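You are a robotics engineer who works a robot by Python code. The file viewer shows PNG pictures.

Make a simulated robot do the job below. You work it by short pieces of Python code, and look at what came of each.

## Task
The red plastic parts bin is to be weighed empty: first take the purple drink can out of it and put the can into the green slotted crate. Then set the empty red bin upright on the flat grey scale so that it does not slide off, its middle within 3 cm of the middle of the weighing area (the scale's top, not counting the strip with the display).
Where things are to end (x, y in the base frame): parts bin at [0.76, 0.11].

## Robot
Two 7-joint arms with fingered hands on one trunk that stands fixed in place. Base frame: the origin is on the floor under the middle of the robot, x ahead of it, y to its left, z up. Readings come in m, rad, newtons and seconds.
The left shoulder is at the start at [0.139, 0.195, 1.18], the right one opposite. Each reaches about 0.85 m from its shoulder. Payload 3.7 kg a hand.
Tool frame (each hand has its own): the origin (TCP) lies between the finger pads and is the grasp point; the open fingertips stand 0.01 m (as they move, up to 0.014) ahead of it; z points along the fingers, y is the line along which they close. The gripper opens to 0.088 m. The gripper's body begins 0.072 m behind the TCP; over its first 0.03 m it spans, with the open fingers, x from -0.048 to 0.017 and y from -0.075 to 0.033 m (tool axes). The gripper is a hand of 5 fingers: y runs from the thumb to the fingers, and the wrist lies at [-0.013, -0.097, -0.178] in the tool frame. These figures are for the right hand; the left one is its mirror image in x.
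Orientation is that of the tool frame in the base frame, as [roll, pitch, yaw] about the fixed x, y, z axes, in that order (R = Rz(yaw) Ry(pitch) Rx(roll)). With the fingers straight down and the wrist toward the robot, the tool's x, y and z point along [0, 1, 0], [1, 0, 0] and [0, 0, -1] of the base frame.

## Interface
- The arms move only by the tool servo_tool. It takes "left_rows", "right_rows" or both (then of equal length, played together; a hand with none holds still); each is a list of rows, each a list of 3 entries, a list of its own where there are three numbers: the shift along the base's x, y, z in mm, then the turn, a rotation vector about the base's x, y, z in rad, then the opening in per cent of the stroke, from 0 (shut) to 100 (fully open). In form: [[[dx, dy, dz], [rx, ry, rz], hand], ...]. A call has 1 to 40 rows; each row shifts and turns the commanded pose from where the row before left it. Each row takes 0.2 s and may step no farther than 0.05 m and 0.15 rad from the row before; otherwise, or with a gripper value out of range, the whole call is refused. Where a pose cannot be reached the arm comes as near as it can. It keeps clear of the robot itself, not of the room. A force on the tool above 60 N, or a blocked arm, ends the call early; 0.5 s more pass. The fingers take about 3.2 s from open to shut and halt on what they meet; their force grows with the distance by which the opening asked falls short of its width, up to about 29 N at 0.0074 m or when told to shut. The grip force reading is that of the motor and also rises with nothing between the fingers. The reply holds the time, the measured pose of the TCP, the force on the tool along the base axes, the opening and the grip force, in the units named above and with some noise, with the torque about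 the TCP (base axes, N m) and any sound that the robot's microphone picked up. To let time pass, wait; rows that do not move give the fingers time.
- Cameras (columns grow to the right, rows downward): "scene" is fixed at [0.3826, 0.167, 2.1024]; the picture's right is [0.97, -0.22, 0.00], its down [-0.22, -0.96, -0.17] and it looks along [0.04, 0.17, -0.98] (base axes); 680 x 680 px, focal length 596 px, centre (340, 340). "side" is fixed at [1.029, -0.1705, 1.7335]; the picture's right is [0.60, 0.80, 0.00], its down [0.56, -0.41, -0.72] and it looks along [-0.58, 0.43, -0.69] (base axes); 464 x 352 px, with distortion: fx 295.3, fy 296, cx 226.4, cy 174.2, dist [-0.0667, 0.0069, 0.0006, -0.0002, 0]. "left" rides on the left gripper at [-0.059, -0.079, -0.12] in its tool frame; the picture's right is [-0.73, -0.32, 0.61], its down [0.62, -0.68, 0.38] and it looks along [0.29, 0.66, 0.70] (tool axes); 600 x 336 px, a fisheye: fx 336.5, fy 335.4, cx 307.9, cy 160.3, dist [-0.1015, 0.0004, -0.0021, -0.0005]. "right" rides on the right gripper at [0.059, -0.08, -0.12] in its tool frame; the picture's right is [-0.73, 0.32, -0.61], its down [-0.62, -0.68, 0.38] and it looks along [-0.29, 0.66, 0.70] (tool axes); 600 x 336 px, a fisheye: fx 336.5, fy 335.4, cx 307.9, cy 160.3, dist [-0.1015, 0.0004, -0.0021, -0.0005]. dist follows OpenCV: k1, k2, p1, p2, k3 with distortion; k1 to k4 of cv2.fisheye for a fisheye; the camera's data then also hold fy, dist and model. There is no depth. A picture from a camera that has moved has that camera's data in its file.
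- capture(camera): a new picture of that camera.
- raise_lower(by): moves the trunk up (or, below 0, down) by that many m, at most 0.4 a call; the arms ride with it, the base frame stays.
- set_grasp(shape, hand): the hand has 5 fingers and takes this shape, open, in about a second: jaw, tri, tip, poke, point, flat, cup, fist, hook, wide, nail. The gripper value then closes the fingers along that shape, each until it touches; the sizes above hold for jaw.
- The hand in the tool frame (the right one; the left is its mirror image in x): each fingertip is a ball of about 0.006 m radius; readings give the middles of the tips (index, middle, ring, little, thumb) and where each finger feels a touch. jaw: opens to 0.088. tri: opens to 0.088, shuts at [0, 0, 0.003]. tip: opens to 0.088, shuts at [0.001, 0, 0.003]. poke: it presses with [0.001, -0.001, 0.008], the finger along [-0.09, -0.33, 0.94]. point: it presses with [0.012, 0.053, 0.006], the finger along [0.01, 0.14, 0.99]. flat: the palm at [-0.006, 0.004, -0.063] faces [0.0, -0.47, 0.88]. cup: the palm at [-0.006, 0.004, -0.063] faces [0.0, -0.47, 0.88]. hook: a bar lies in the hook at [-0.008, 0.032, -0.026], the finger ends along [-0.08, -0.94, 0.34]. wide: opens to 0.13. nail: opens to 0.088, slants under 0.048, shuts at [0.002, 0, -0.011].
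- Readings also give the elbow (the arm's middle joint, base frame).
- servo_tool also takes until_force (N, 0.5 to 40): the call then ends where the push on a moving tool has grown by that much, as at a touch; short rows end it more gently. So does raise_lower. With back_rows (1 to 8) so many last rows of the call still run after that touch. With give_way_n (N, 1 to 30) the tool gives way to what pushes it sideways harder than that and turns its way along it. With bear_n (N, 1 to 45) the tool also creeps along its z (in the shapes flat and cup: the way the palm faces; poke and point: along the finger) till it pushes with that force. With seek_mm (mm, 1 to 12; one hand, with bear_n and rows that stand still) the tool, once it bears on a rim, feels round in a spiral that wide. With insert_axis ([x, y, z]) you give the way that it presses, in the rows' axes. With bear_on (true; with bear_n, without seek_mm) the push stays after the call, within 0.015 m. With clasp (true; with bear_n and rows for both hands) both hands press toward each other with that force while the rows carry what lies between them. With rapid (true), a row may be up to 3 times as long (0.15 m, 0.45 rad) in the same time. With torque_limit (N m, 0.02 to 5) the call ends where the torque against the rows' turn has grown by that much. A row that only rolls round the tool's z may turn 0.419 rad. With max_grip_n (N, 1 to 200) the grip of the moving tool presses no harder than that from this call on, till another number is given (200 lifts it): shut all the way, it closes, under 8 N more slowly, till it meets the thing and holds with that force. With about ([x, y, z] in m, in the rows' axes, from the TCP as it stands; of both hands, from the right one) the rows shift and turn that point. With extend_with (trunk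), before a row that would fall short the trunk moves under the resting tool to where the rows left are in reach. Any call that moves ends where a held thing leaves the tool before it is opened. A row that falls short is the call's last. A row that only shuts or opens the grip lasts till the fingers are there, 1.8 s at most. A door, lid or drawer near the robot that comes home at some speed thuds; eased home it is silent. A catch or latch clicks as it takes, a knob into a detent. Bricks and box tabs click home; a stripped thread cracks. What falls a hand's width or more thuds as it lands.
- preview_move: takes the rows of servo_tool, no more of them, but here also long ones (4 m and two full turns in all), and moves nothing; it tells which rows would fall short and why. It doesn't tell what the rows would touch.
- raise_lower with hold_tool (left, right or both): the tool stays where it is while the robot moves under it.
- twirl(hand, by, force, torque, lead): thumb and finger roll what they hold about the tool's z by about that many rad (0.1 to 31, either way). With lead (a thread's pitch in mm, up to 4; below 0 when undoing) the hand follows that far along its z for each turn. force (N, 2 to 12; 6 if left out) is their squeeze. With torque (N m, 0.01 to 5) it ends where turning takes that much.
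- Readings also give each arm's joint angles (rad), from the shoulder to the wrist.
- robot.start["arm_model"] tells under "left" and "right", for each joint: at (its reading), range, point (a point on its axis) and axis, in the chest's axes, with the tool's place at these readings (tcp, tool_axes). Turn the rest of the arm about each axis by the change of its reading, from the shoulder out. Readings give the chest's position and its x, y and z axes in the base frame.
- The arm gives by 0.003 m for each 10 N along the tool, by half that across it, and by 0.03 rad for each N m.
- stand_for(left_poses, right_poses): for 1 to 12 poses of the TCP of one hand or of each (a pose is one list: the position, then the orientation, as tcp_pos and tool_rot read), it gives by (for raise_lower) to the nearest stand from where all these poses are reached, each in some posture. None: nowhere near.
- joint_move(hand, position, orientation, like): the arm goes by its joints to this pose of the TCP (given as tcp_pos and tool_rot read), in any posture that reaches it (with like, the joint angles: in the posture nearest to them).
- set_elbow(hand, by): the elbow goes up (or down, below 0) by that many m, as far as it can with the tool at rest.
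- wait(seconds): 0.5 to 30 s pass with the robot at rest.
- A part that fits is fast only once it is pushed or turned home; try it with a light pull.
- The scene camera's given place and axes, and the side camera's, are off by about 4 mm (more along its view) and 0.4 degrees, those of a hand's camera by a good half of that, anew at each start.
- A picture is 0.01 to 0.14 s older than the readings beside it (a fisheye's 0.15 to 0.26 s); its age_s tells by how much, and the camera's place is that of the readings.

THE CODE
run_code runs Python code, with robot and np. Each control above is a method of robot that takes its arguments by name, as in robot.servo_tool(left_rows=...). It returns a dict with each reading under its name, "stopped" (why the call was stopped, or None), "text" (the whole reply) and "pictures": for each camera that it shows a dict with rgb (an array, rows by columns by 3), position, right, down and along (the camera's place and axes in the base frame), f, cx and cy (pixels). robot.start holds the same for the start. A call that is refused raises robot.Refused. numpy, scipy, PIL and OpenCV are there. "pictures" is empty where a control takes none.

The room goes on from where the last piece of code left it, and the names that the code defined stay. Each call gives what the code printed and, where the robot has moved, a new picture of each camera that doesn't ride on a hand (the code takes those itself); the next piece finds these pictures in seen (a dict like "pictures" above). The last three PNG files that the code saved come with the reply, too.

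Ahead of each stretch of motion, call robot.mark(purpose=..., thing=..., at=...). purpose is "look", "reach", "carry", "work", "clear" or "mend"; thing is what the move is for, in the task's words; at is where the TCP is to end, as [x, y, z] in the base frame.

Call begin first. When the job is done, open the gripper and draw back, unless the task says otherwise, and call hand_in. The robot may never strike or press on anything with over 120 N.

Request:
begin()

```text
The code runs in /workdir/runs/start0.
time: 0.0
left_tcp_pos: [0.3693, 0.4667, 1.348]
left_tool_rot: [-3.141, 0.001, 1.572]
left_ft_force: [-0.6, -0.3, 0.0]
left_ft_torque: [-0.02, 0.02, 0.03]
left_opening: 0.0877
left_grip_force: 0.0
left_shape: jaw
left_fingertips: [[-0.0048, 0.0492, 0.002], [0.0083, 0.0502, 0.0026], [0.0228, 0.0502, 0.0005], [0.0354, 0.0478, -0.0159], [-0.0003, -0.0497, 0.0006]]
left_joint angles: [1.086, 2.049, 0.01, 1.705, 2.063, -1.655, 0.124]
left_elbow: [0.0514, 0.4901, 1.3068]
right_tcp_pos: [0.554, 0.0043, 1.288]
right_tool_rot: [-3.139, 0.0, 1.57]
right_ft_force: [-0.7, 0.4, -0.2]
right_ft_torque: [0.0, 0.0, 0.01]
right_opening: 0.0877
right_grip_force: 0.0
right_shape: jaw
right_fingertips: [[0.0044, 0.0489, 0.0017], [-0.0092, 0.0495, 0.0029], [-0.0228, 0.0501, 0.0002], [-0.0352, 0.0477, -0.0162], [0.0003, -0.0494, 0.0007]]
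right_joint angles: [2.211, 0.304, -1.063, 1.703, -1.833, 2.002, -1.874]
right_elbow: [0.4411, -0.2686, 1.3025]
trunk travel left (down, up): [-0.2, 0.215]
chest position: [0.1188, 0.0011, 1.1859]
chest axes: [[0.9543, 0.0002, -0.2987], [-0.0002, 1.0, 0.0], [0.2987, 0.0001, 0.9543]]
at 0 s; pictures: scene, side
```

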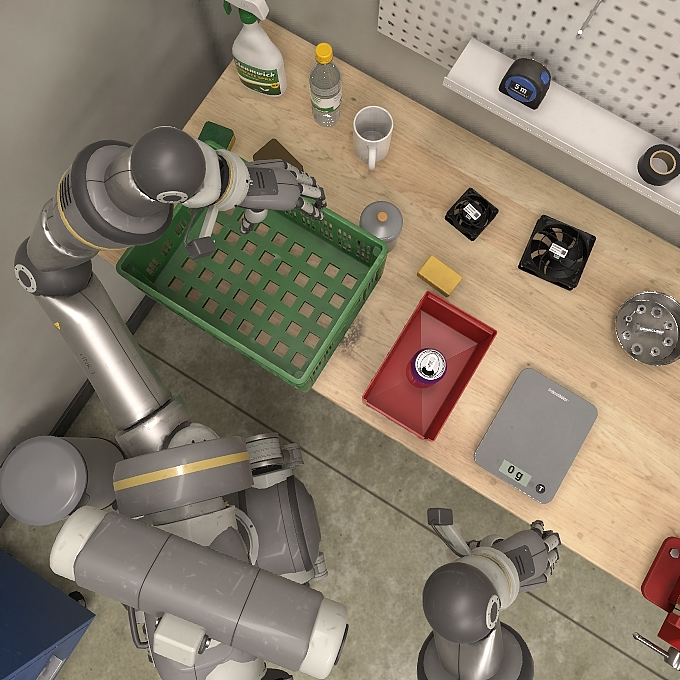

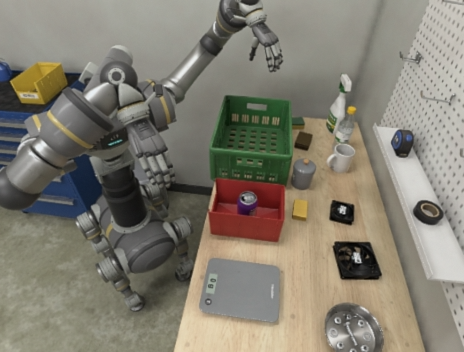

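```python
import numpy as np, cv2
from PIL import Image
s=robot.start
print(s.keys())
print(s['arm_model'])
for k,p in s['pictures'].items():
    print(k,{a:(b if a!='rgb' else b.shape) for a,b in p.items()})
P=s['pictures']
def crop(p,box,sc,fn):
    im=Image.fromarray(p['rgb']).crop(box)
    im=im.resize((im.width*sc,im.height*sc),Image.BICUBIC); im.save(fn)
crop(P['scene'],(340,260,620,520),4,'a.png')
crop(P['side'],(180,140,320,340),6,'b.png')
```

```text
dict_keys(['stopped', 'text', 'time', 'left_tcp_pos', 'left_tool_rot', 'left_ft_force', 'left_ft_torque', 'left_opening', 'left_grip_force', 'left_shape', 'left_fingertips', 'left_joint angles', 'left_elbow', 'right_tcp_pos', 'right_tool_rot', 'right_ft_force', 'right_ft_torque', 'right_opening', 'right_grip_force', 'right_shape', 'right_fingertips', 'right_joint angles', 'right_elbow', 'trunk travel left (down, up)', 'chest position', 'chest axes', 'pictures', 'arm_model'])
{'left': {'at': [1.08594, 2.04954, 0.0103, 1.70536, 2.06333, -1.6537, 0.12444], 'range': [[-1.15192, 2.96706], [-0.40143, 2.56563], [-2.56563, 2.56563], [0.03491, 2.51327], [-2.86234, 2.86234], [-2.00713, 2.00713], [-3.00197, 3.00197]], 'point': [[0.02, 0.125, 0.0], [0.02, 0.195, 0.0], [-0.0207, 0.2836, 0.0214], [-0.1019, 0.4902, 0.0981], [-0.0622, 0.5044, 0.1919], [0.044, 0.4786, 0.3699], [0.0887, 0.4786, 0.3378]], 'axis': [[0.0, -1.0, 0.0], [0.4661, 0.0, 0.8847], [0.4076, -0.8876, -0.2147], [0.79, 0.4606, -0.4045], [-0.5085, 0.1238, -0.8521], [-0.0719, -0.9923, -0.1013], [-0.813, -0.0005, 0.5822]], 'slides': [False, False, False, False, False, False, False], 'tcp': [0.1896, 0.4661, 0.2291], 'tool_axes': [[-0.0003, 1.0, 0.0004], [0.9543, 0.0002, 0.2989], [0.2989, 0.0005, -0.9543]]}, 'right': {'at': [2.2122, 0.30334, -1.0636, 1.70362, -1.83225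, 2.00277, -1.87466], 'range': [[-1.15192, 2.96706], [-0.40143, 2.56563], [-2.56563, 2.56563], [0.03491, 2.51327], [-2.86234, 2.86234], [-2.00713, 2.00713], [-3.00197, 3.00197]], 'point': [[0.02, -0.125, 0.0], [0.02, -0.195, 0.0], [0.0963, -0.2248, 0.057], [0.272, -0.2694, 0.2064], [0.2766, -0.1898, 0.2712], [0.2386, -0.0088, 0.3684], [0.2833, -0.0088, 0.3363]], 'axis': [[0.0, -1.0, 0.0], [0.5983, 0.0, -0.8013], [0.7647, -0.2988, 0.5709], [-0.6392, -0.4635, 0.6136], [-0.1819, 0.8664, 0.465], [-0.5565, 0.2991, -0.7751], [0.8124, 0.0003, -0.5832]], 'slides': [False, False, False, False, False, False, False], 'tcp': [0.384, 0.0039, 0.2274], 'tool_axes': [[-0.0003, 1.0, 0.0001], [0.9546, 0.0003, 0.2978], [0.2978, 0.0002, -0.9546]]}}
scene {'position': array([0.3826, 0.167 , 2.1024]), 'right': array([ 0.9747, -0.2234,  0.    ]), 'down': array([-0.22  , -0.96  , -0.1734]), 'along': array([ 0.0387,  0.169 , -0.9849]), 'f': 595.5, 'cx': 340.0, 'cy': 340.0, 'age_s': 0.115, 'rgb': (680, 680, 3)}
right {'position': array([0.4738, 0.0621, 1.409 ]), 'right': array([ 0.3236, -0.7256,  0.6073]), 'down': array([-0.6801, -0.6246, -0.3839]), 'along': array([ 0.6579, -0.2888, -0.6956]), 'f': 336.5, 'cx': 307.9, 'cy': 160.3, 'fy': 335.4, 'dist': array([-0.1015,  0.0004, -0.0021, -0.0005]), 'model': 'fisheye', 'age_s': 0.211, 'rgb': (336, 600, 3)}
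left {'position': array([0.2901, 0.4067, 1.4677]), 'right': array([-0.3221, -0.7262, -0.6073]), 'down': array([-0.6819,  0.6229, -0.3833]), 'along': array([ 0.6567,  0.2907, -0.6959]), 'f': 336.5, 'cx': 307.9, 'cy': 160.3, 'fy': 335.4, 'dist': array([-0.1015,  0.0004, -0.0021, -0.0005]), 'model': 'fisheye', 'age_s': 0.186, 'rgb': (336, 600, 3)}
side {'position': array([ 1.029 , -0.1705,  1.7335]), 'right': array([0.5988, 0.8009, 0.    ]), 'down': array([ 0.5551, -0.415 , -0.7209]), 'along': array([-0.5774,  0.4316, -0.6931]), 'f': 295.3, 'cx': 226.4, 'cy': 174.2, 'fy': 296.0, 'dist': array([-0.0667,  0.0069,  0.0006, -0.0002,  0.    ]), 'model': 'radial', 'age_s': 0.101, 'rgb': (352, 464, 3)}
at 0 s; pictures: a.png, b.png
```

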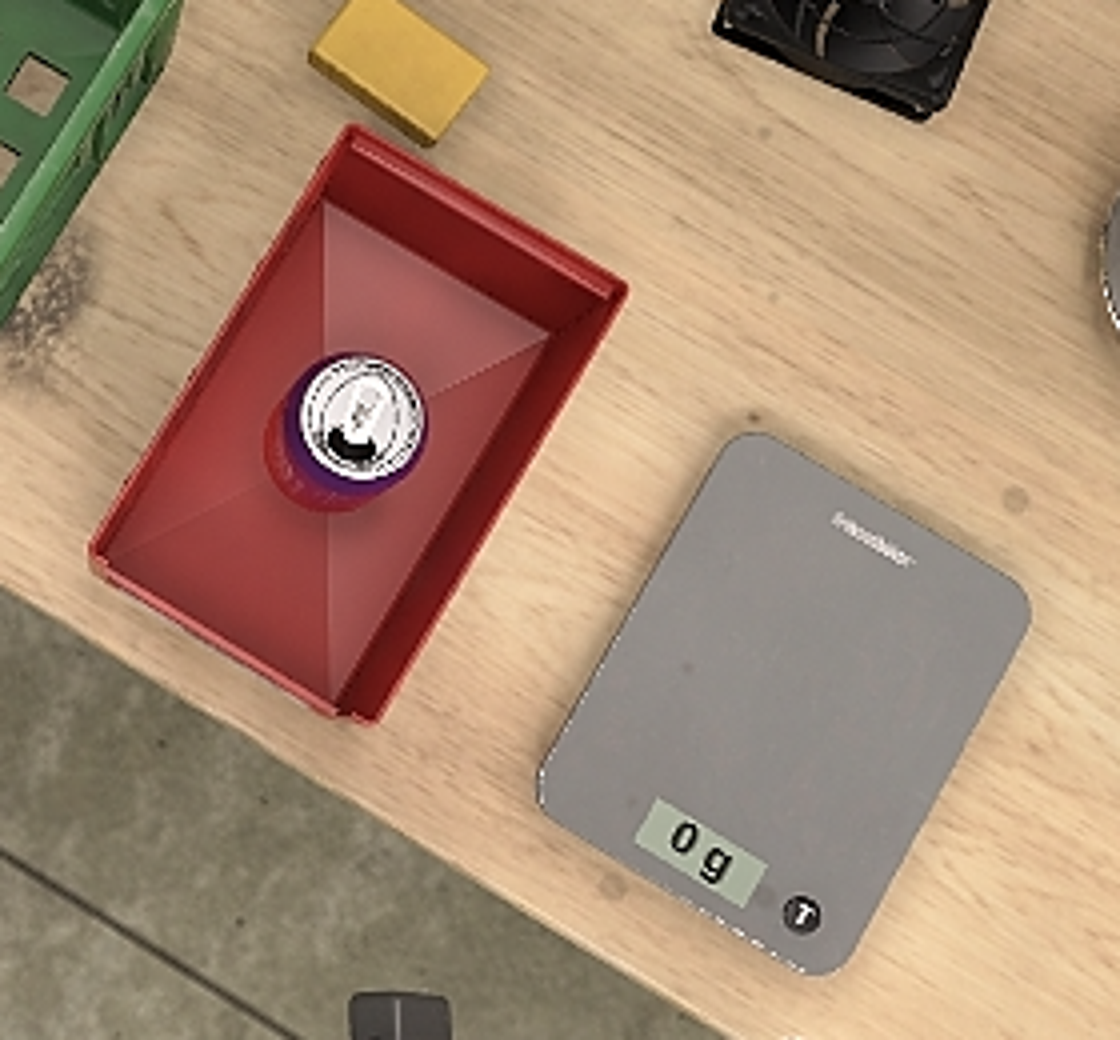

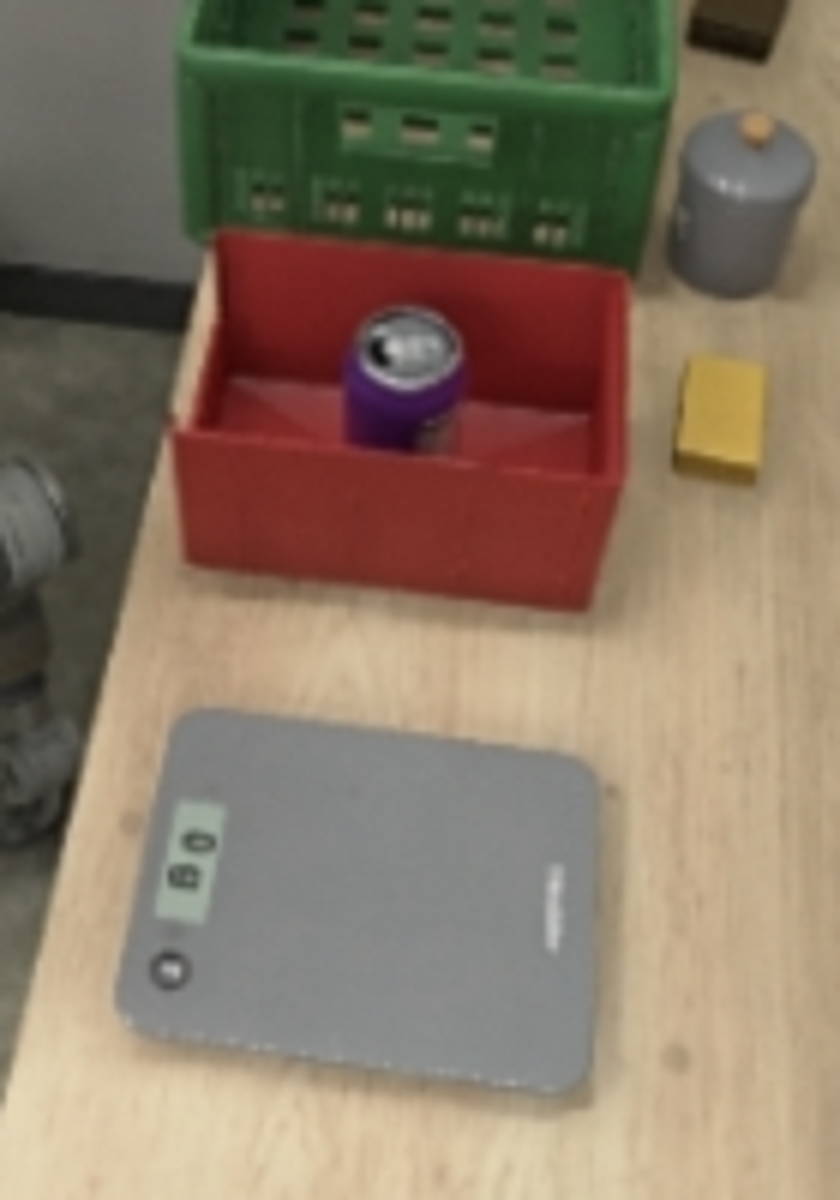

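```python
from scipy.spatial.transform import Rotation as Ro
def K_(p): return np.array([[p['f'],0,p['cx']],[0,p.get('fy',p['f']),p['cy']],[0,0,1.]])
def Rc(p): return np.array([p['right'],p['down'],p['along']]).T
def ray(p,uv):
    uv=np.array(uv,float).reshape(1,1,2)
    m=p.get('model')
    if m=='fisheye': n=cv2.fisheye.undistortPoints(uv,K_(p),np.array(p['dist'],float)).ravel()
    elif m=='radial': n=cv2.undistortPoints(uv,K_(p),np.array(p['dist'],float)).ravel()
    else: n=np.array([(uv[0,0,0]-p['cx'])/p['f'],(uv[0,0,1]-p['cy'])/p['f']])
    d=Rc(p)@np.array([n[0],n[1],1]); return np.array(p['position']),d/np.linalg.norm(d)
def proj(p,X):
    X=np.array(X,float).reshape(-1,3)
    c=(X-p['position'])@Rc(p)
    m=p.get('model')
    if m=='fisheye': u=cv2.fisheye.projectPoints(c.reshape(-1,1,3),np.zeros(3),np.zeros(3),K_(p),np.array(p['dist'],float))[0]
    else: u=cv2.projectPoints(c,np.zeros(3),np.zeros(3),K_(p),np.array(p.get('dist',np.zeros(5)),float))[0]
    return u.reshape(-1,2)
def onz(p,uv,z):
    o,d=ray(p,uv); return o+d*(z-o[2])/d[2]
def tri(*a):
    A=np.zeros((3,3));b=np.zeros(3);rs=[ray(p,uv) for p,uv in a]
    for o,d in rs:
        M=np.eye(3)-np.outer(d,d);A+=M;b+=M@o
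    X=np.linalg.solve(A,b)
    return X.round(4),[round(float(np.linalg.norm(np.cross(X-o,d))),4) for o,d in rs]
np.set_printoptions(suppress=True,precision=4)
S=P['scene'];D=P['side']
sa=lambda x,y:(340+x/4-.5,260+y/4-.5)
sb=lambda x,y:(180+x/6-.5,140+y/6-.5)
pts={'can top':((362,416),(409,347)),'bin back L':((351,124),(628,270)),'bin back R':((629,289),(625,482)),
'bin front L':((88,550),(217,231)),'bin front R':((375,724),(174,432)),'T':((802,914),(170,970)),
'logo':((873,540),(553,908)),'disp1':((657,797),(226,803)),'disp2':((769,865),(208,925)),'disp3':((634,841),(174,799)),'disp4':((746,909),(155,917)),
'sponge':((490,69),(760,455))}
for k,(a,b) in pts.items(): print(k,tri((S,sa(*a)),(D,sb(*b))))
crop(P['left'],(0,0,600,336),2,'a.png');crop(P['right'],(0,0,600,336),2,'b.png')
crop(P['scene'],(100,160,420,420),4,'c.png')
```

```text
can top (array([0.5705, 0.266 , 1.0289]), [0.0074, 0.0074])
bin back L (array([0.5993, 0.4001, 1.0288]), [0.007, 0.007])
bin back R (array([0.7038, 0.2955, 1.0285]), [0.0078, 0.0078])
bin front L (array([0.4361, 0.2353, 1.0268]), [0.0067, 0.0067])
bin front R (array([0.543 , 0.1321, 1.0289]), [0.006, 0.006])
T (array([ 0.7338, -0.0042,  0.9319]), [0.0073, 0.0073])
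logo (array([0.8171, 0.1586, 0.9283]), [0.0093, 0.0093])
disp1 (array([0.6813, 0.0644, 0.9305]), [0.0071, 0.0071])
disp2 (array([0.7257, 0.0218, 0.9297]), [0.0066, 0.0066])
disp3 (array([0.6647, 0.046 , 0.9304]), [0.0079, 0.0079])
disp4 (array([0.7087, 0.0042, 0.9314]), [0.007, 0.007])
sponge (array([0.6935, 0.4322, 0.9352]), [0.0081, 0.0081])
at 0 s; pictures: a.png, b.png, c.png
```

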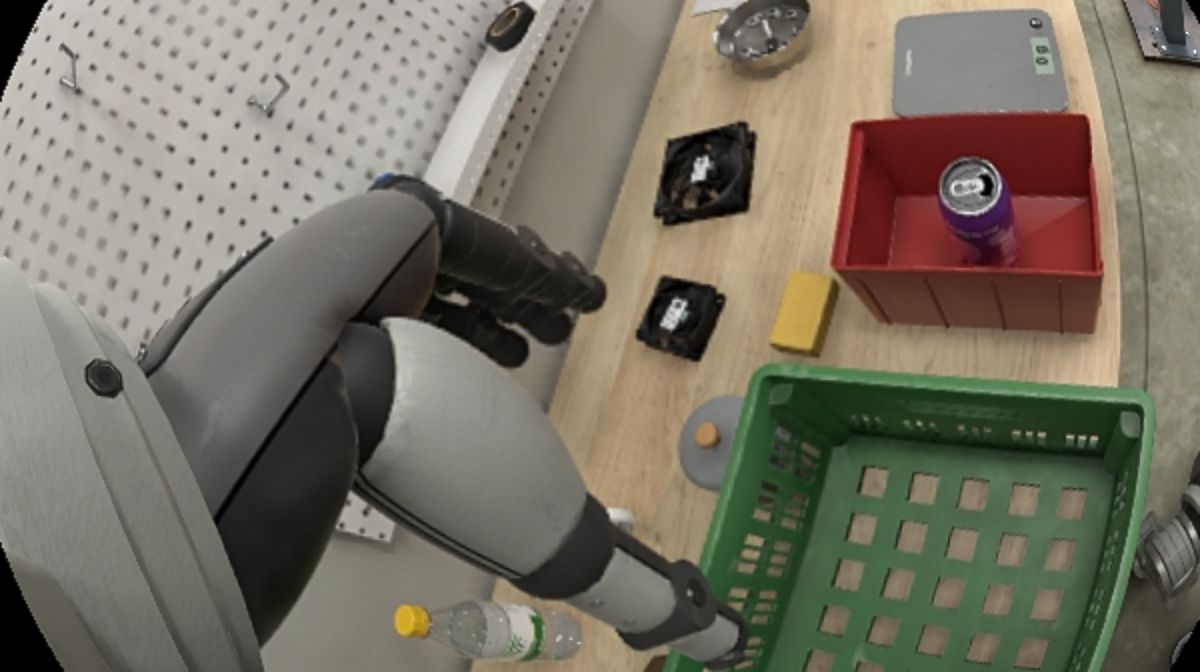

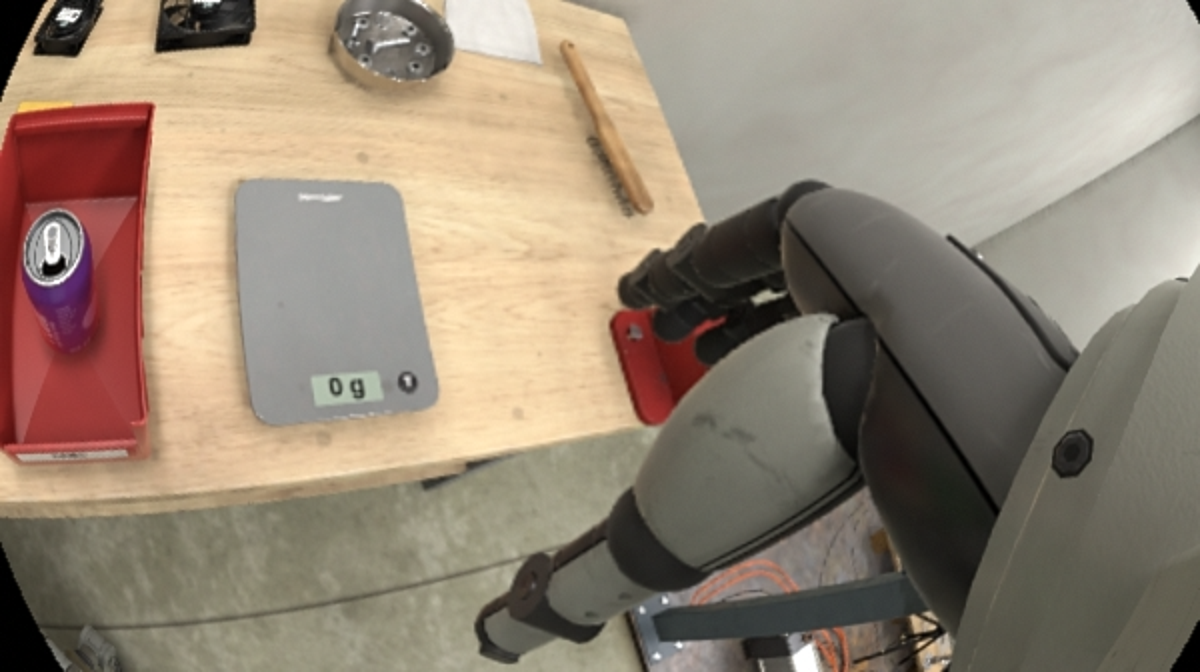

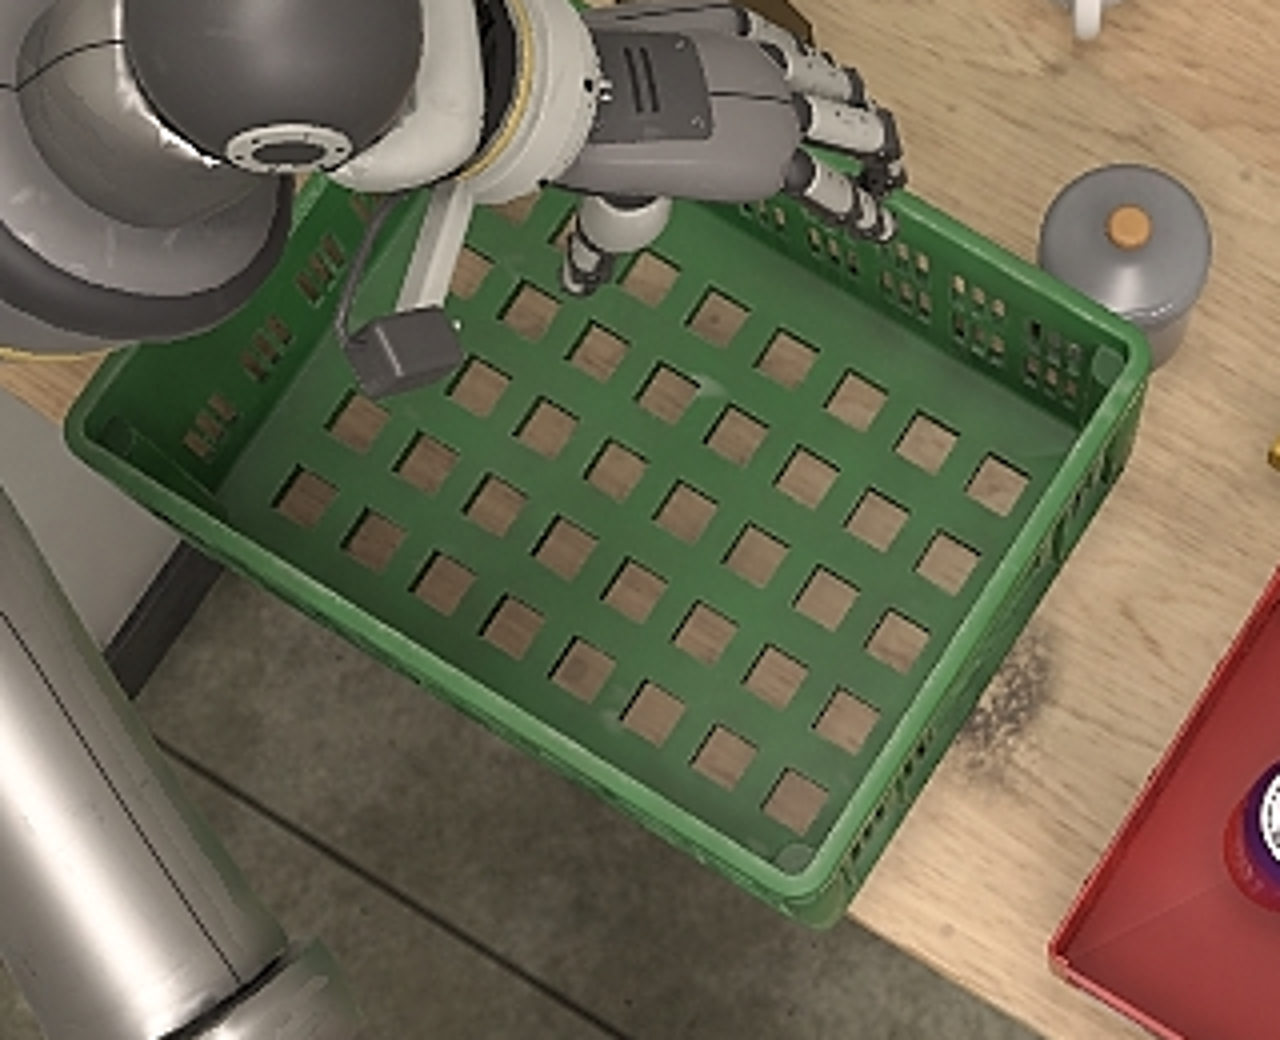

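```python
crop(P['left'],(370,0,600,220),5,'a.png');crop(P['right'],(0,40,240,250),5,'b.png')
crop(P['side'],(195,80,335,220),7,'c.png')
```

```text
at 0 s; pictures: a.png, b.png, c.png
```

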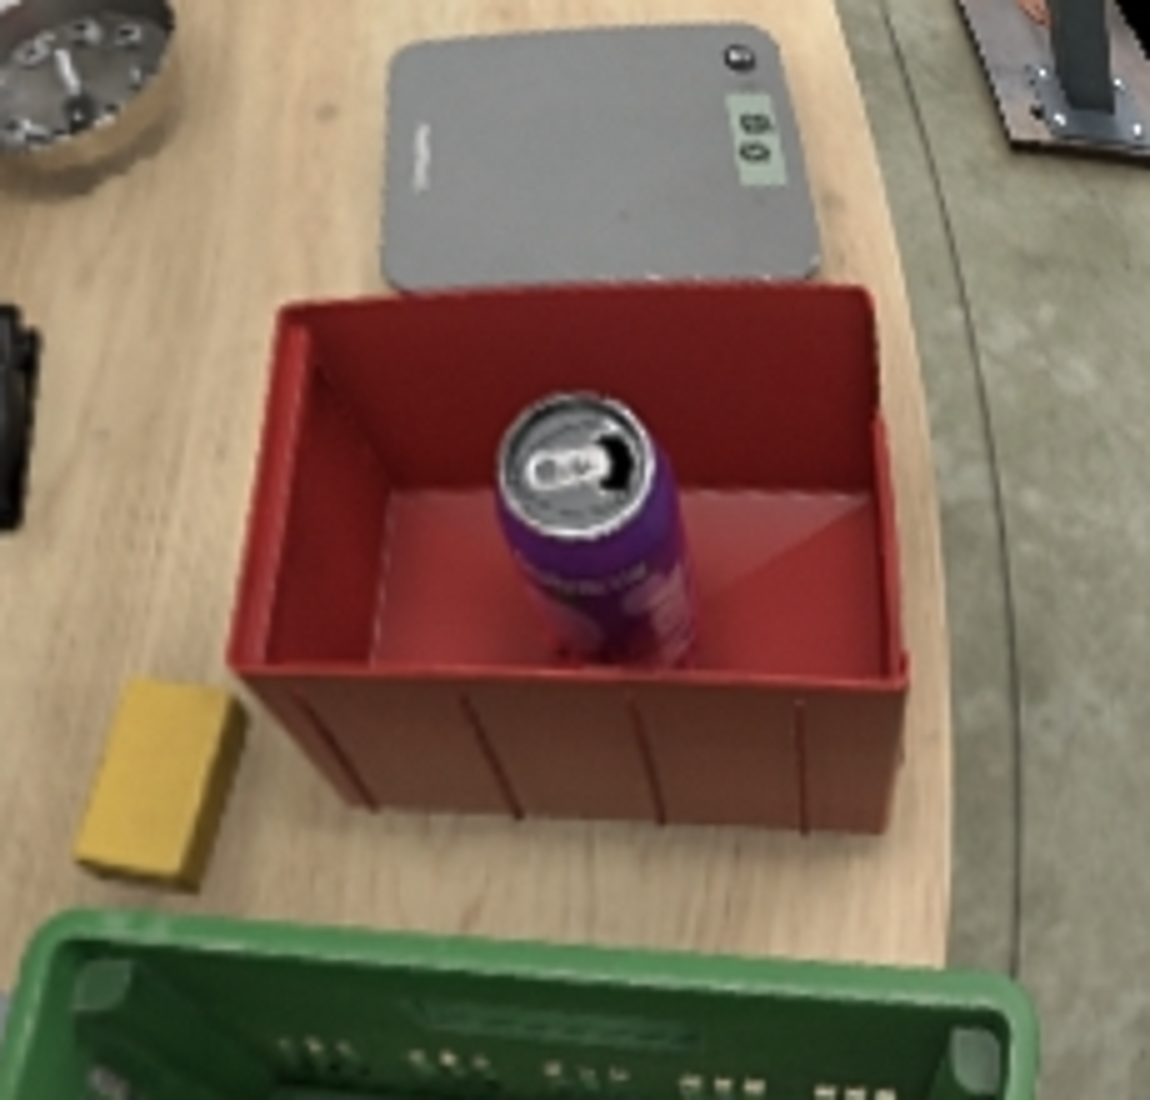

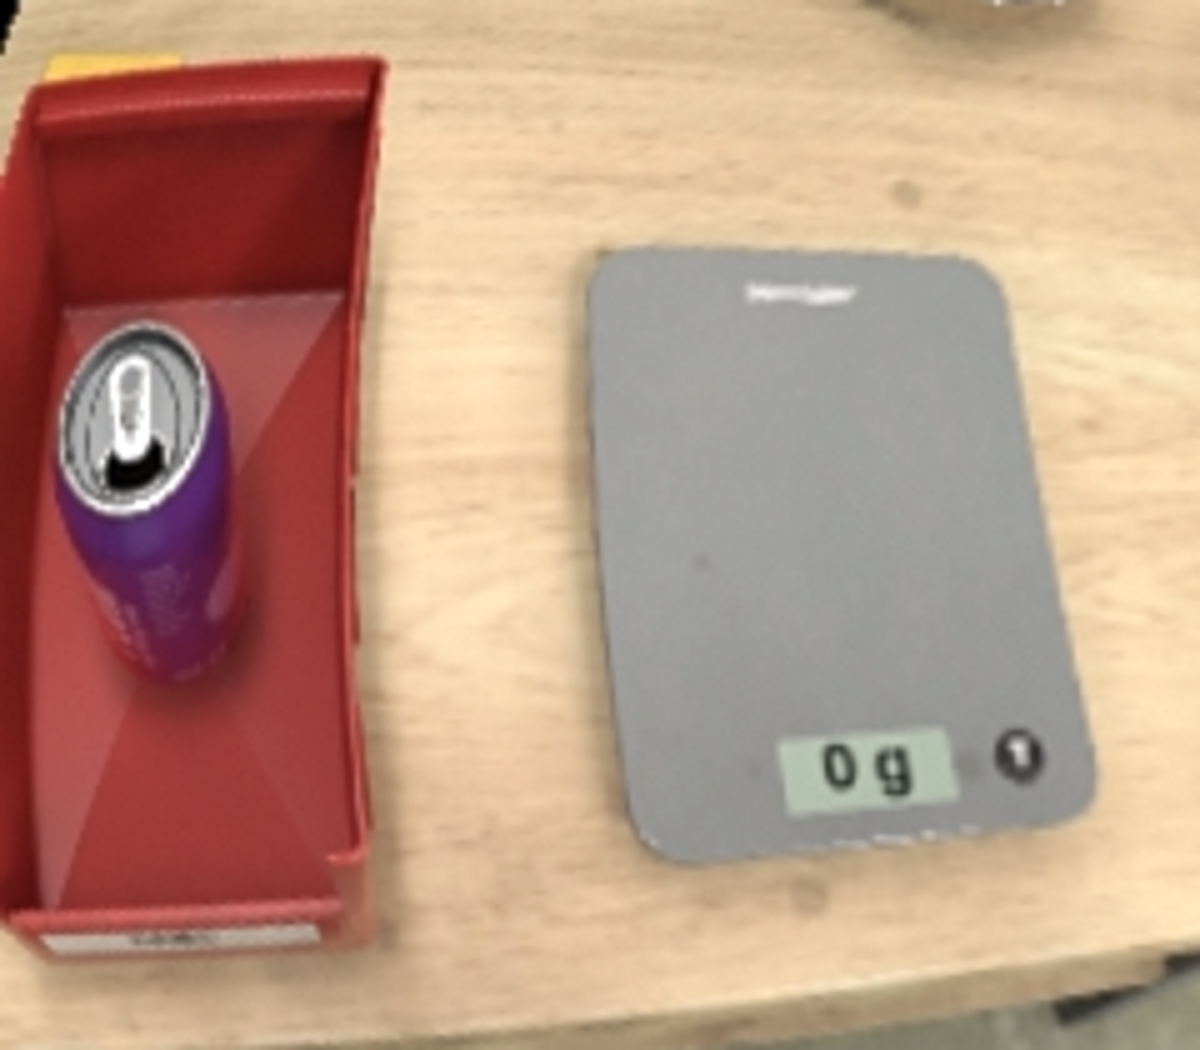

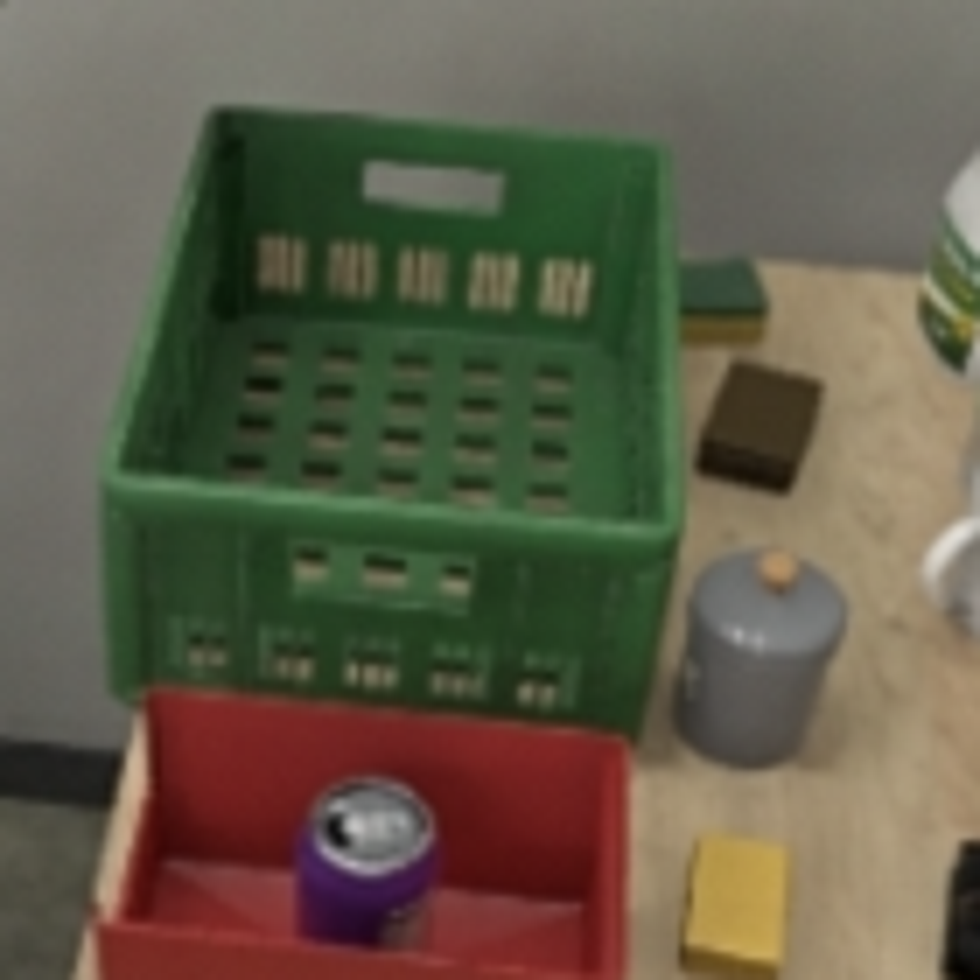

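```python
from scipy.optimize import least_squares
sa=lambda x,y:(340+x/4,260+y/4)
sb=lambda x,y:(180+x/6,140+y/6)
sc=lambda x,y:(100+x/4,160+y/4)
sd=lambda x,y:(195+x/7,80+y/7)
sl=lambda x,y:(370+x/5,y/5)
sr=lambda x,y:(x/5,40+y/5)
obs={
'can':dict(scene=sa(362,416),side=sb(409,347),left=sl(577,465),right=sr(134,418)),
'binBL':dict(scene=sa(351,124),side=sb(628,270),left=sl(229,667),right=sr(28,88)),
'binBR':dict(scene=sa(629,289),side=sb(625,482),left=sl(279,307),right=sr(386,58)),
'binFL':dict(scene=sa(88,550),side=sb(217,231),left=sl(907,687)),
'binFR':dict(scene=sa(377,723),side=sb(174,432),left=sl(868,287),right=sr(363,858)),
'T':dict(scene=sa(802,914),side=sb(170,970),left=sl(739,58),right=sr(1019,755)),
'logo':dict(scene=sa(873,540),side=sb(553,908),left=sl(421,157),right=sr(802,294)),
'd1':dict(scene=sa(657,797),side=sb(226,803),left=sl(741,185),right=sr(778,738)),
'd2':dict(scene=sa(769,865),side=sb(208,925),left=sl(726,94),right=sr(947,727)),
'd3':dict(scene=sa(634,841),side=sb(174,799),left=sl(787,185),right=sr(789,816)),
'd4':dict(scene=sa(746,909),side=sb(155,917),left=sl(771,93),right=sr(960,801)),
'knot1':dict(scene=sa(1016,498),side=sb(677,1057),left=sl(327,110),right=sr(906,193)),
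'knot2':dict(scene=sa(613,883),side=sb(130,825),right=sr(808,895)),
'spot':dict(scene=sa(688,667),left=sl(624,214),right=sr(702,562)),
'knob':dict(scene=sc(1128,227),side=sd(779,570),left=(707/2,435/2)),
'crFR':dict(scene=sc(808,888),side=sd(112,487),left=sl(1020,990)),
'crBR':dict(scene=sc(1140,337),side=sd(675,535),left=sl(48,925)),
'crFL':dict(scene=sc(72,432),side=sd(215,110)),
'floorBR':dict(scene=sa(551,335),left=sl(391,490),right=sr(343,292)),
'floorBL':dict(scene=sa(324,202),side=sb(592,414),right=sr(64,310)),
}
cams=['scene','side','left','right']
def adj(p,d):
    q=dict(p);R=Ro.from_rotvec(d[3:]).as_matrix()
    q['position']=p['position']+d[:3]
    for k in('right','down','along'):q[k]=R@p[k]
    return q
names=list(obs)
X0=np.array([tri(*[(P[c],uv) for c,uv in obs[n].items()])[0] for n in names])
def res(v):
    r=[];C={}
    for i,c in enumerate(cams):
        d=v[6*i:6*i+6];C[c]=adj(P[c],d);k=1 if i<2 else .55
        r+=list(d[:3]/(.004*k))+list(d[3:]/(.006*k))
    X=v[24:].reshape(-1,3)
    for n,x in zip(names,X):
        for c,uv in obs[n].items(): r+=list((proj(C[c],x)[0]-uv)/.5)
    return np.array(r)
o=least_squares(res,np.r_[np.zeros(24),X0.ravel()],loss='soft_l1',f_scale=2)
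print(o.x[:24].reshape(4,6));print(np.abs(o.fun[24:]).mean()*.5,np.abs(o.fun[24:]).max()*.5)
C={c:adj(P[c],o.x[6*i:6*i+6]) for i,c in enumerate(cams)}
CD={c:o.x[6*i:6*i+6] for i,c in enumerate(cams)}
W=dict(zip(names,o.x[24:].reshape(-1,3)))
for n in names:print(n,W[n])
```

```text
[[-0.0023 -0.0042 -0.0076  0.0034  0.0042 -0.0024]
 [ 0.0027  0.0008  0.0017  0.0094 -0.0016  0.0028]
 [-0.0008  0.0016 -0.0003 -0.002   0.     -0.001 ]
 [ 0.0007 -0.0007  0.0015 -0.0019  0.0009 -0.0002]]
0.2155430290205775 1.3232164638429822
can [0.5681 0.2695 1.0249]
binBL [0.597  0.4035 1.0267]
binBR [0.7019 0.2999 1.0261]
binFL [0.4331 0.2392 1.0238]
binFR [0.5383 0.1354 1.0241]
T [0.7309 0.0003 0.9208]
logo [0.8155 0.1641 0.9205]
d1 [0.6786 0.0691 0.9215]
d2 [0.7225 0.0258 0.9194]
d3 [0.6616 0.0513 0.9201]
d4 [0.7049 0.0083 0.9193]
knot1 [0.8971 0.1676 0.9043]
knot2 [0.6512 0.0316 0.9001]
spot [0.7096 0.1249 0.9215]
knob [0.5508 0.5655 1.0182]
crFR [0.336  0.2849 1.0676]
crBR [0.5356 0.4908 1.0722]
crFL [0.0592 0.5593 1.0703]
floorBR [0.6915 0.2999 0.9103]
floorBL [0.5975 0.3929 0.9106]
at 0 s; pictures: none, as the robot has not moved
```

```python
from PIL import ImageDraw
def overlay(p,box,s,curves,fn):
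    im=Image.fromarray(p['rgb']).crop(box);im=im.resize((im.width*s,im.height*s),Image.BICUBIC)
    d=ImageDraw.Draw(im)
    for c in curves:
        u=(proj(p,c)-box[:2])*s
        if len(u)==1: d.ellipse([u[0,0]-3,u[0,1]-3,u[0,0]+3,u[0,1]+3],outline=(0,255,255))
        else: d.line([tuple(x) for x in u],fill=(0,255,255),width=1)
    im.save(fn)
def circ(c,r,z): 
    t=np.linspace(0,2*np.pi,50);return np.c_[c[0]+r*np.cos(t),c[1]+r*np.sin(t),np.full(50,z)]
cv=[circ(W['can'],.027,1.025),circ(W['can'],.033,1.01),circ(W['can'],.033,.917)]
overlay(C['left'],(440,50,540,160),8,cv,'a.png');overlay(C['right'],(0,85,80,195),8,cv,'b.png')
U=np.array([1,1,0])/2**.5;V=np.array([-1,1,0])/2**.5
G=np.array([.76,.11,.9205])
for n,q in dict(l1=(715,457),l2=(546,757),b1=(785,441),b2=(1010,577),r1=(1025,638),r2=(852,953),f1=(562,826),f2=(790,965)).items():
    x=onz(C['scene'],sa(*q),.9205);print(n,x,round((x-G)@U,4),round((x-G)@V,4))
for n in['T','d1','d2','d3']:print(n,(W[n]-G)@U,(W[n]-G)@V)
print('edge',onz(C['scene'],sa(0,583),.902),onz(C['scene'],sa(728,1038),.902))
for q in [(686,512),(617,470),(756,553),(737,436),(807,478),(635,589),(705,632),(826,597)]:print('hole',onz(C['scene'],sc(*q),.909))
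print('front wall top',tri((C['scene'],sa(338,712)),(C['right'],sr(338,905)),(C['left'],sl(880,420))))
print('bin bottom',onz(C['left'],sl(886,833),.902),onz(C['left'],sl(348,806),.902),onz(C['side'],sb(186,563),.902),onz(C['side'],sb(588,610),.902))
def Rh(h,tilt=0):
    return Ro.from_euler('z',np.radians(h))*Ro.from_euler('xyz',[np.pi,0,np.pi/2])*Ro.from_euler('x',np.radians(tilt))
def pose(p,h,tilt=0): return list(map(float,p))+list(map(float,Rh(h,tilt).as_euler('xyz')))
tests={'can':[pose([.568,.27,.995],10),pose([.568,.27,1.2],10),pose([.35,.5,1.2],30),pose([.35,.5,.995],30)],
'Lwall norot':[pose([.515,.321,.99],-45),pose([.708,.162,1.01],-45)],
'Lwall rot':[pose([.515,.321,.99],-45),pose([.708,.058,1.01],45)],
'Rwall rot':[pose([.62,.218,.99],-45),pose([.812,.162,1.01],45)]}
for k,v in tests.items(): print(k,robot.stand_for(left_poses=v)['text'])
print(robot.stand_for(right_poses=[pose([.62,.218,.99],135),pose([.708,.058,1.01],45)])['text'])
```

```text
l1 [0.7512 0.221  0.9205] 0.0723 0.0847
l2 [0.6311 0.0989 0.9205] -0.099 0.0833
b1 [0.7871 0.2209 0.9205] 0.0976 0.0592
b2 [0.8755 0.1314 0.9205] 0.0968 -0.0665
r1 [0.8738 0.1014 0.9205] 0.0743 -0.0866
r2 [ 0.7489 -0.0228  0.9205] -0.1018 -0.086
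f1 [0.63   0.0656 0.9205] -0.1233 0.0606
f2 [ 0.7185 -0.0215  0.9205] -0.1223 -0.0636
T -0.09812929068178589 -0.056944007641520446
d1 -0.08649110660233852 0.028586651057933787
d2 -0.08603694645223078 -0.033022162003924736
d3 -0.11105313113545082 0.028098246930459925
edge [0.3927 0.2417 0.902 ] [ 0.6852 -0.0504  0.902 ]
hole [0.3098 0.508  0.909 ]
hole [0.2798 0.538  0.909 ]
hole [0.3403 0.4787 0.909 ]
hole [0.3439 0.5417 0.909 ]
hole [0.3743 0.5115 0.909 ]
hole [0.2761 0.4742 0.909 ]
hole [0.3063 0.4441 0.909 ]
hole [0.3702 0.4479 0.909 ]
front wall top (array([0.5313, 0.1442, 0.9637]), [0.0016, 0.0012, 0.0011])
bin bottom [0.4382 0.2398 0.902 ] [0.5978 0.3994 0.902 ] [0.5375 0.1415 0.902 ] [0.6951 0.3027 0.902 ]
can by: 0.0
Lwall norot by: 0.0
Lwall rot by: 0.0
Rwall rot by: -0.2
by: -0.2
at 0 s; pictures: scene, side, a.png, b.png
```

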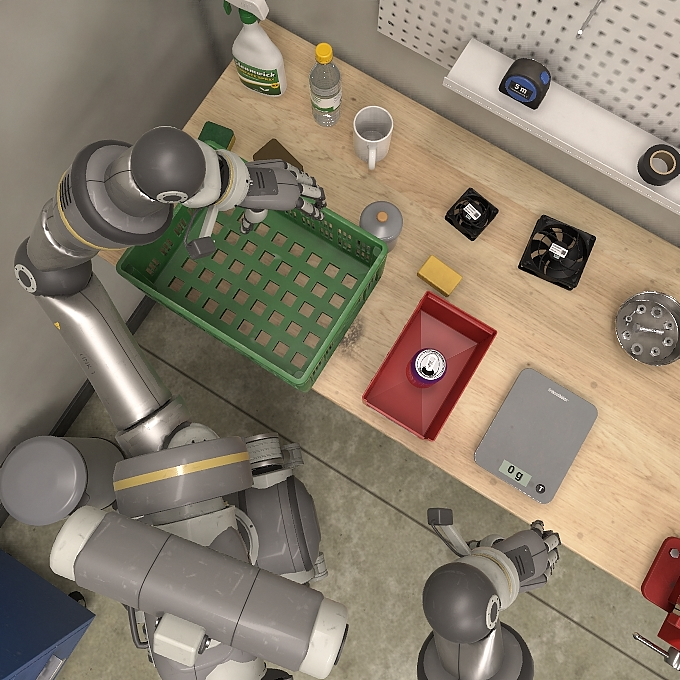

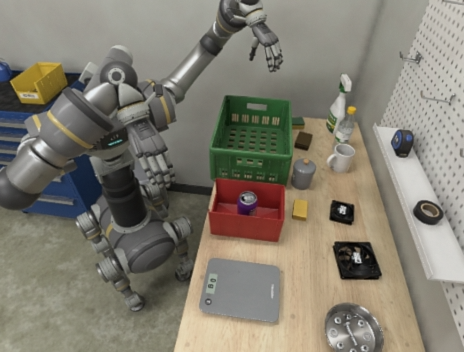

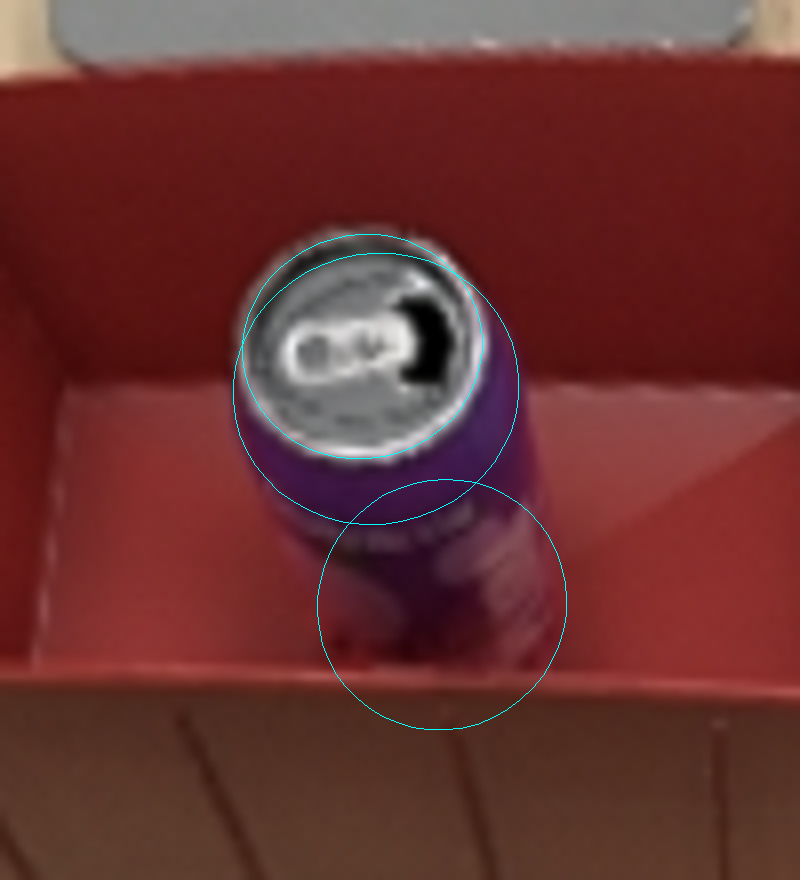

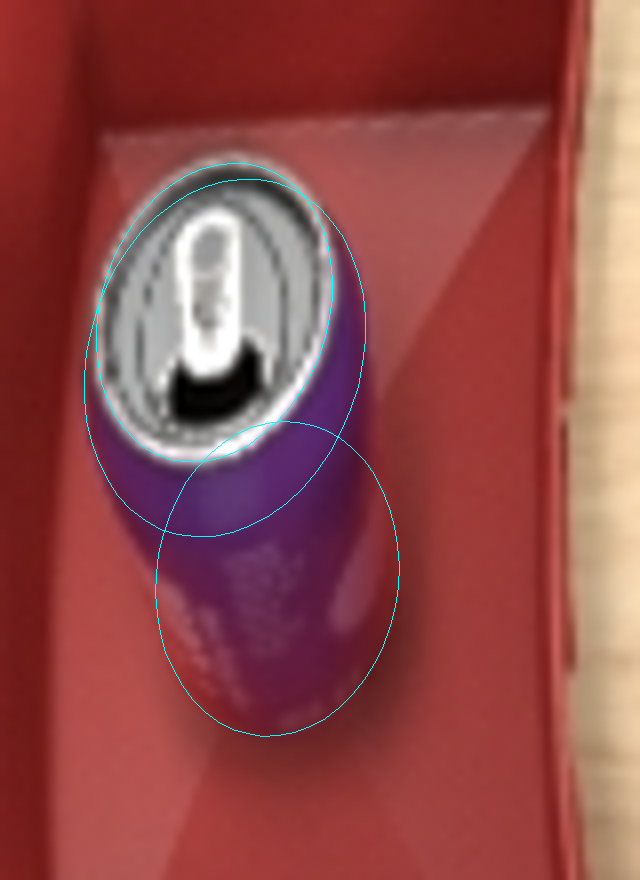

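```python
AM=s['arm_model']
def fk(side,q,st):
    m=AM[side];R=np.eye(3);t=np.zeros(3);pts=[]
    for i in range(7):
        p=np.array(m['point'][i]);a=np.array(m['axis'][i]);a/=np.linalg.norm(a)
        pts.append(R@p+t)
        Ri=Ro.from_rotvec(a*(q[i]-m['at'][i])).as_matrix()
        t=t+R@(p-Ri@p);R=R@Ri
    Cc=np.array(st['chest axes']).T;c=np.array(st['chest position'])
    return Cc@(R@np.array(m['tcp'])+t)+c,Cc@R@np.array(m['tool_axes']).T,np.array(pts)@Cc.T+c
print(fk('left',s['left_joint angles'],s))
def ik(side,p,Rt,q0,st,ez=None):
    rg=np.array(AM[side]['range'])
    def f(q):
        x,R,pts=fk(side,q,st)
        r=np.r_[(x-p)*100,(Ro.from_matrix(R)*Rt.inv()).as_rotvec()*30,(q-q0)*.1]
        if ez is not None:r=np.r_[r,(pts[3,2]-ez)*5]
        return r
    o=least_squares(f,np.clip(q0,rg[:,0]+1e-3,rg[:,1]-1e-3),bounds=(rg[:,0],rg[:,1]))
    return o.x,np.abs(o.fun[:6]).max(),fk(side,o.x,st)[2]
path=[([.568,.27,1.12],10),([.568,.27,.99],10),([.568,.27,1.2],10),([.34,.48,1.2],30),([.34,.48,.99],30),([.34,.48,1.15],30),([.515,.321,1.12],-45),([.515,.321,.99],-45),([.515,.321,1.06],-45),([.62,.19,1.06],0),([.712,.061,1.06],45),([.712,.061,1.01],45)]
q=np.array(s['left_joint angles'])
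for p,h in path:
    q,e,pts=ik('left',np.array(p),Rh(h),q,s);print(p,h,q.round(2),round(e,3),'elbow',pts[3].round(3),'wrist',pts[5].round(3))
def longrows(st,path,side='left'):
    p0=np.array(st[side+'_tcp_pos']);R0=Ro.from_euler('xyz',st[side+'_tool_rot']);rows=[]
    for p,h in path:
        R=Rh(h) if not isinstance(h,Ro) else h
        rows.append([list((np.array(p)-p0)*1000),list((R*R0.inv()).as_rotvec()),100]);p0=np.array(p);R0=R
    return rows
print(robot.preview_move(left_rows=longrows(s,path))['text'])
```

```text
(array([0.368 , 0.4675, 1.3476]), array([[-0.0003,  1.    , -0.0011],
       [ 1.    ,  0.0003,  0.0004],
       [ 0.0004, -0.0011, -1.    ]]), array([[0.1379, 0.1261, 1.1799],
       [0.1378, 0.1961, 1.1799],
       [0.1054, 0.2847, 1.2125],
       [0.0509, 0.4914, 1.3098],
       [0.1168, 0.5056, 1.3875],
       [0.2713, 0.48  , 1.5256],
       [0.3043, 0.48  , 1.4816]]))
[0.568, 0.27, 1.12] 10 [ 0.01  2.31  0.36  2.14  1.53 -0.86  1.23] 0.001 elbow [0.231 0.435 1.394] wrist [0.47  0.266 1.298]
[0.568, 0.27, 0.99] 10 [-0.35  2.22  0.39  2.22  1.   -0.84  1.59] 0.001 elbow [0.288 0.455 1.33 ] wrist [0.47  0.265 1.168]
[0.568, 0.27, 1.2] 10 [-0.03  2.19  0.68  2.01  1.66 -1.17  1.04] 0.0 elbow [0.228 0.456 1.369] wrist [0.47  0.266 1.378]
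[0.34, 0.48, 1.2] 30 [ 1.23  2.52 -0.68  2.23  1.93 -1.02  0.57] 0.001 elbow [-0.056  0.404  1.356] wrist [0.25  0.442 1.378]
[0.34, 0.48, 0.99] 30 [ 1.42  2.3  -1.42  2.46  1.04 -0.79  1.02] 0.001 elbow [-0.04   0.464  1.271] wrist [0.25  0.442 1.168]
[0.34, 0.48, 1.15] 30 [ 1.48  2.35 -0.85  2.33  1.67 -1.16  0.7 ] 0.001 elbow [-0.055  0.449  1.281] wrist [0.25  0.442 1.328]
[0.515, 0.321, 1.12] -45 [ 0.32  1.94  0.11  2.01  2.21 -0.92 -0.43] 0.002 elbow [0.166 0.506 1.302] wrist [0.455 0.398 1.298]
[0.515, 0.321, 0.99] -45 [ 0.09  1.84 -0.    2.08  1.98 -0.64 -0.44] 0.0 elbow [0.186 0.517 1.261] wrist [0.455 0.398 1.168]
[0.515, 0.321, 1.06] -45 [ 0.26  1.88  0.02  2.06  2.09 -0.8  -0.43] 0.0 elbow [0.172 0.513 1.28 ] wrist [0.455 0.398 1.238]
[0.62, 0.19, 1.06] 0 [-0.34  2.49  0.54  2.03  1.37 -0.71  1.34] 0.002 elbow [0.322 0.386 1.384] wrist [0.523 0.203 1.238]
[0.712, 0.061, 1.06] 45 [-1.15  2.57  1.57  1.72  1.05 -1.67  1.85] 5.792 elbow [0.431 0.352 1.215] wrist [0.585 0.085 1.233]
[0.712, 0.061, 1.01] 45 [-1.15  2.57  1.45  1.73  1.04 -1.58  1.92] 5.797 elbow [0.432 0.352 1.21 ] wrist [0.586 0.086 1.192]
every row is in reach
left fingertips at the last pose, as now bent (base frame): [[0.75, 0.091, 1.008], [0.741, 0.102, 1.007], [0.731, 0.112, 1.01], [0.72, 0.12, 1.026], [0.676, 0.025, 1.009]]
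at 0 s; pictures: scene, side
```

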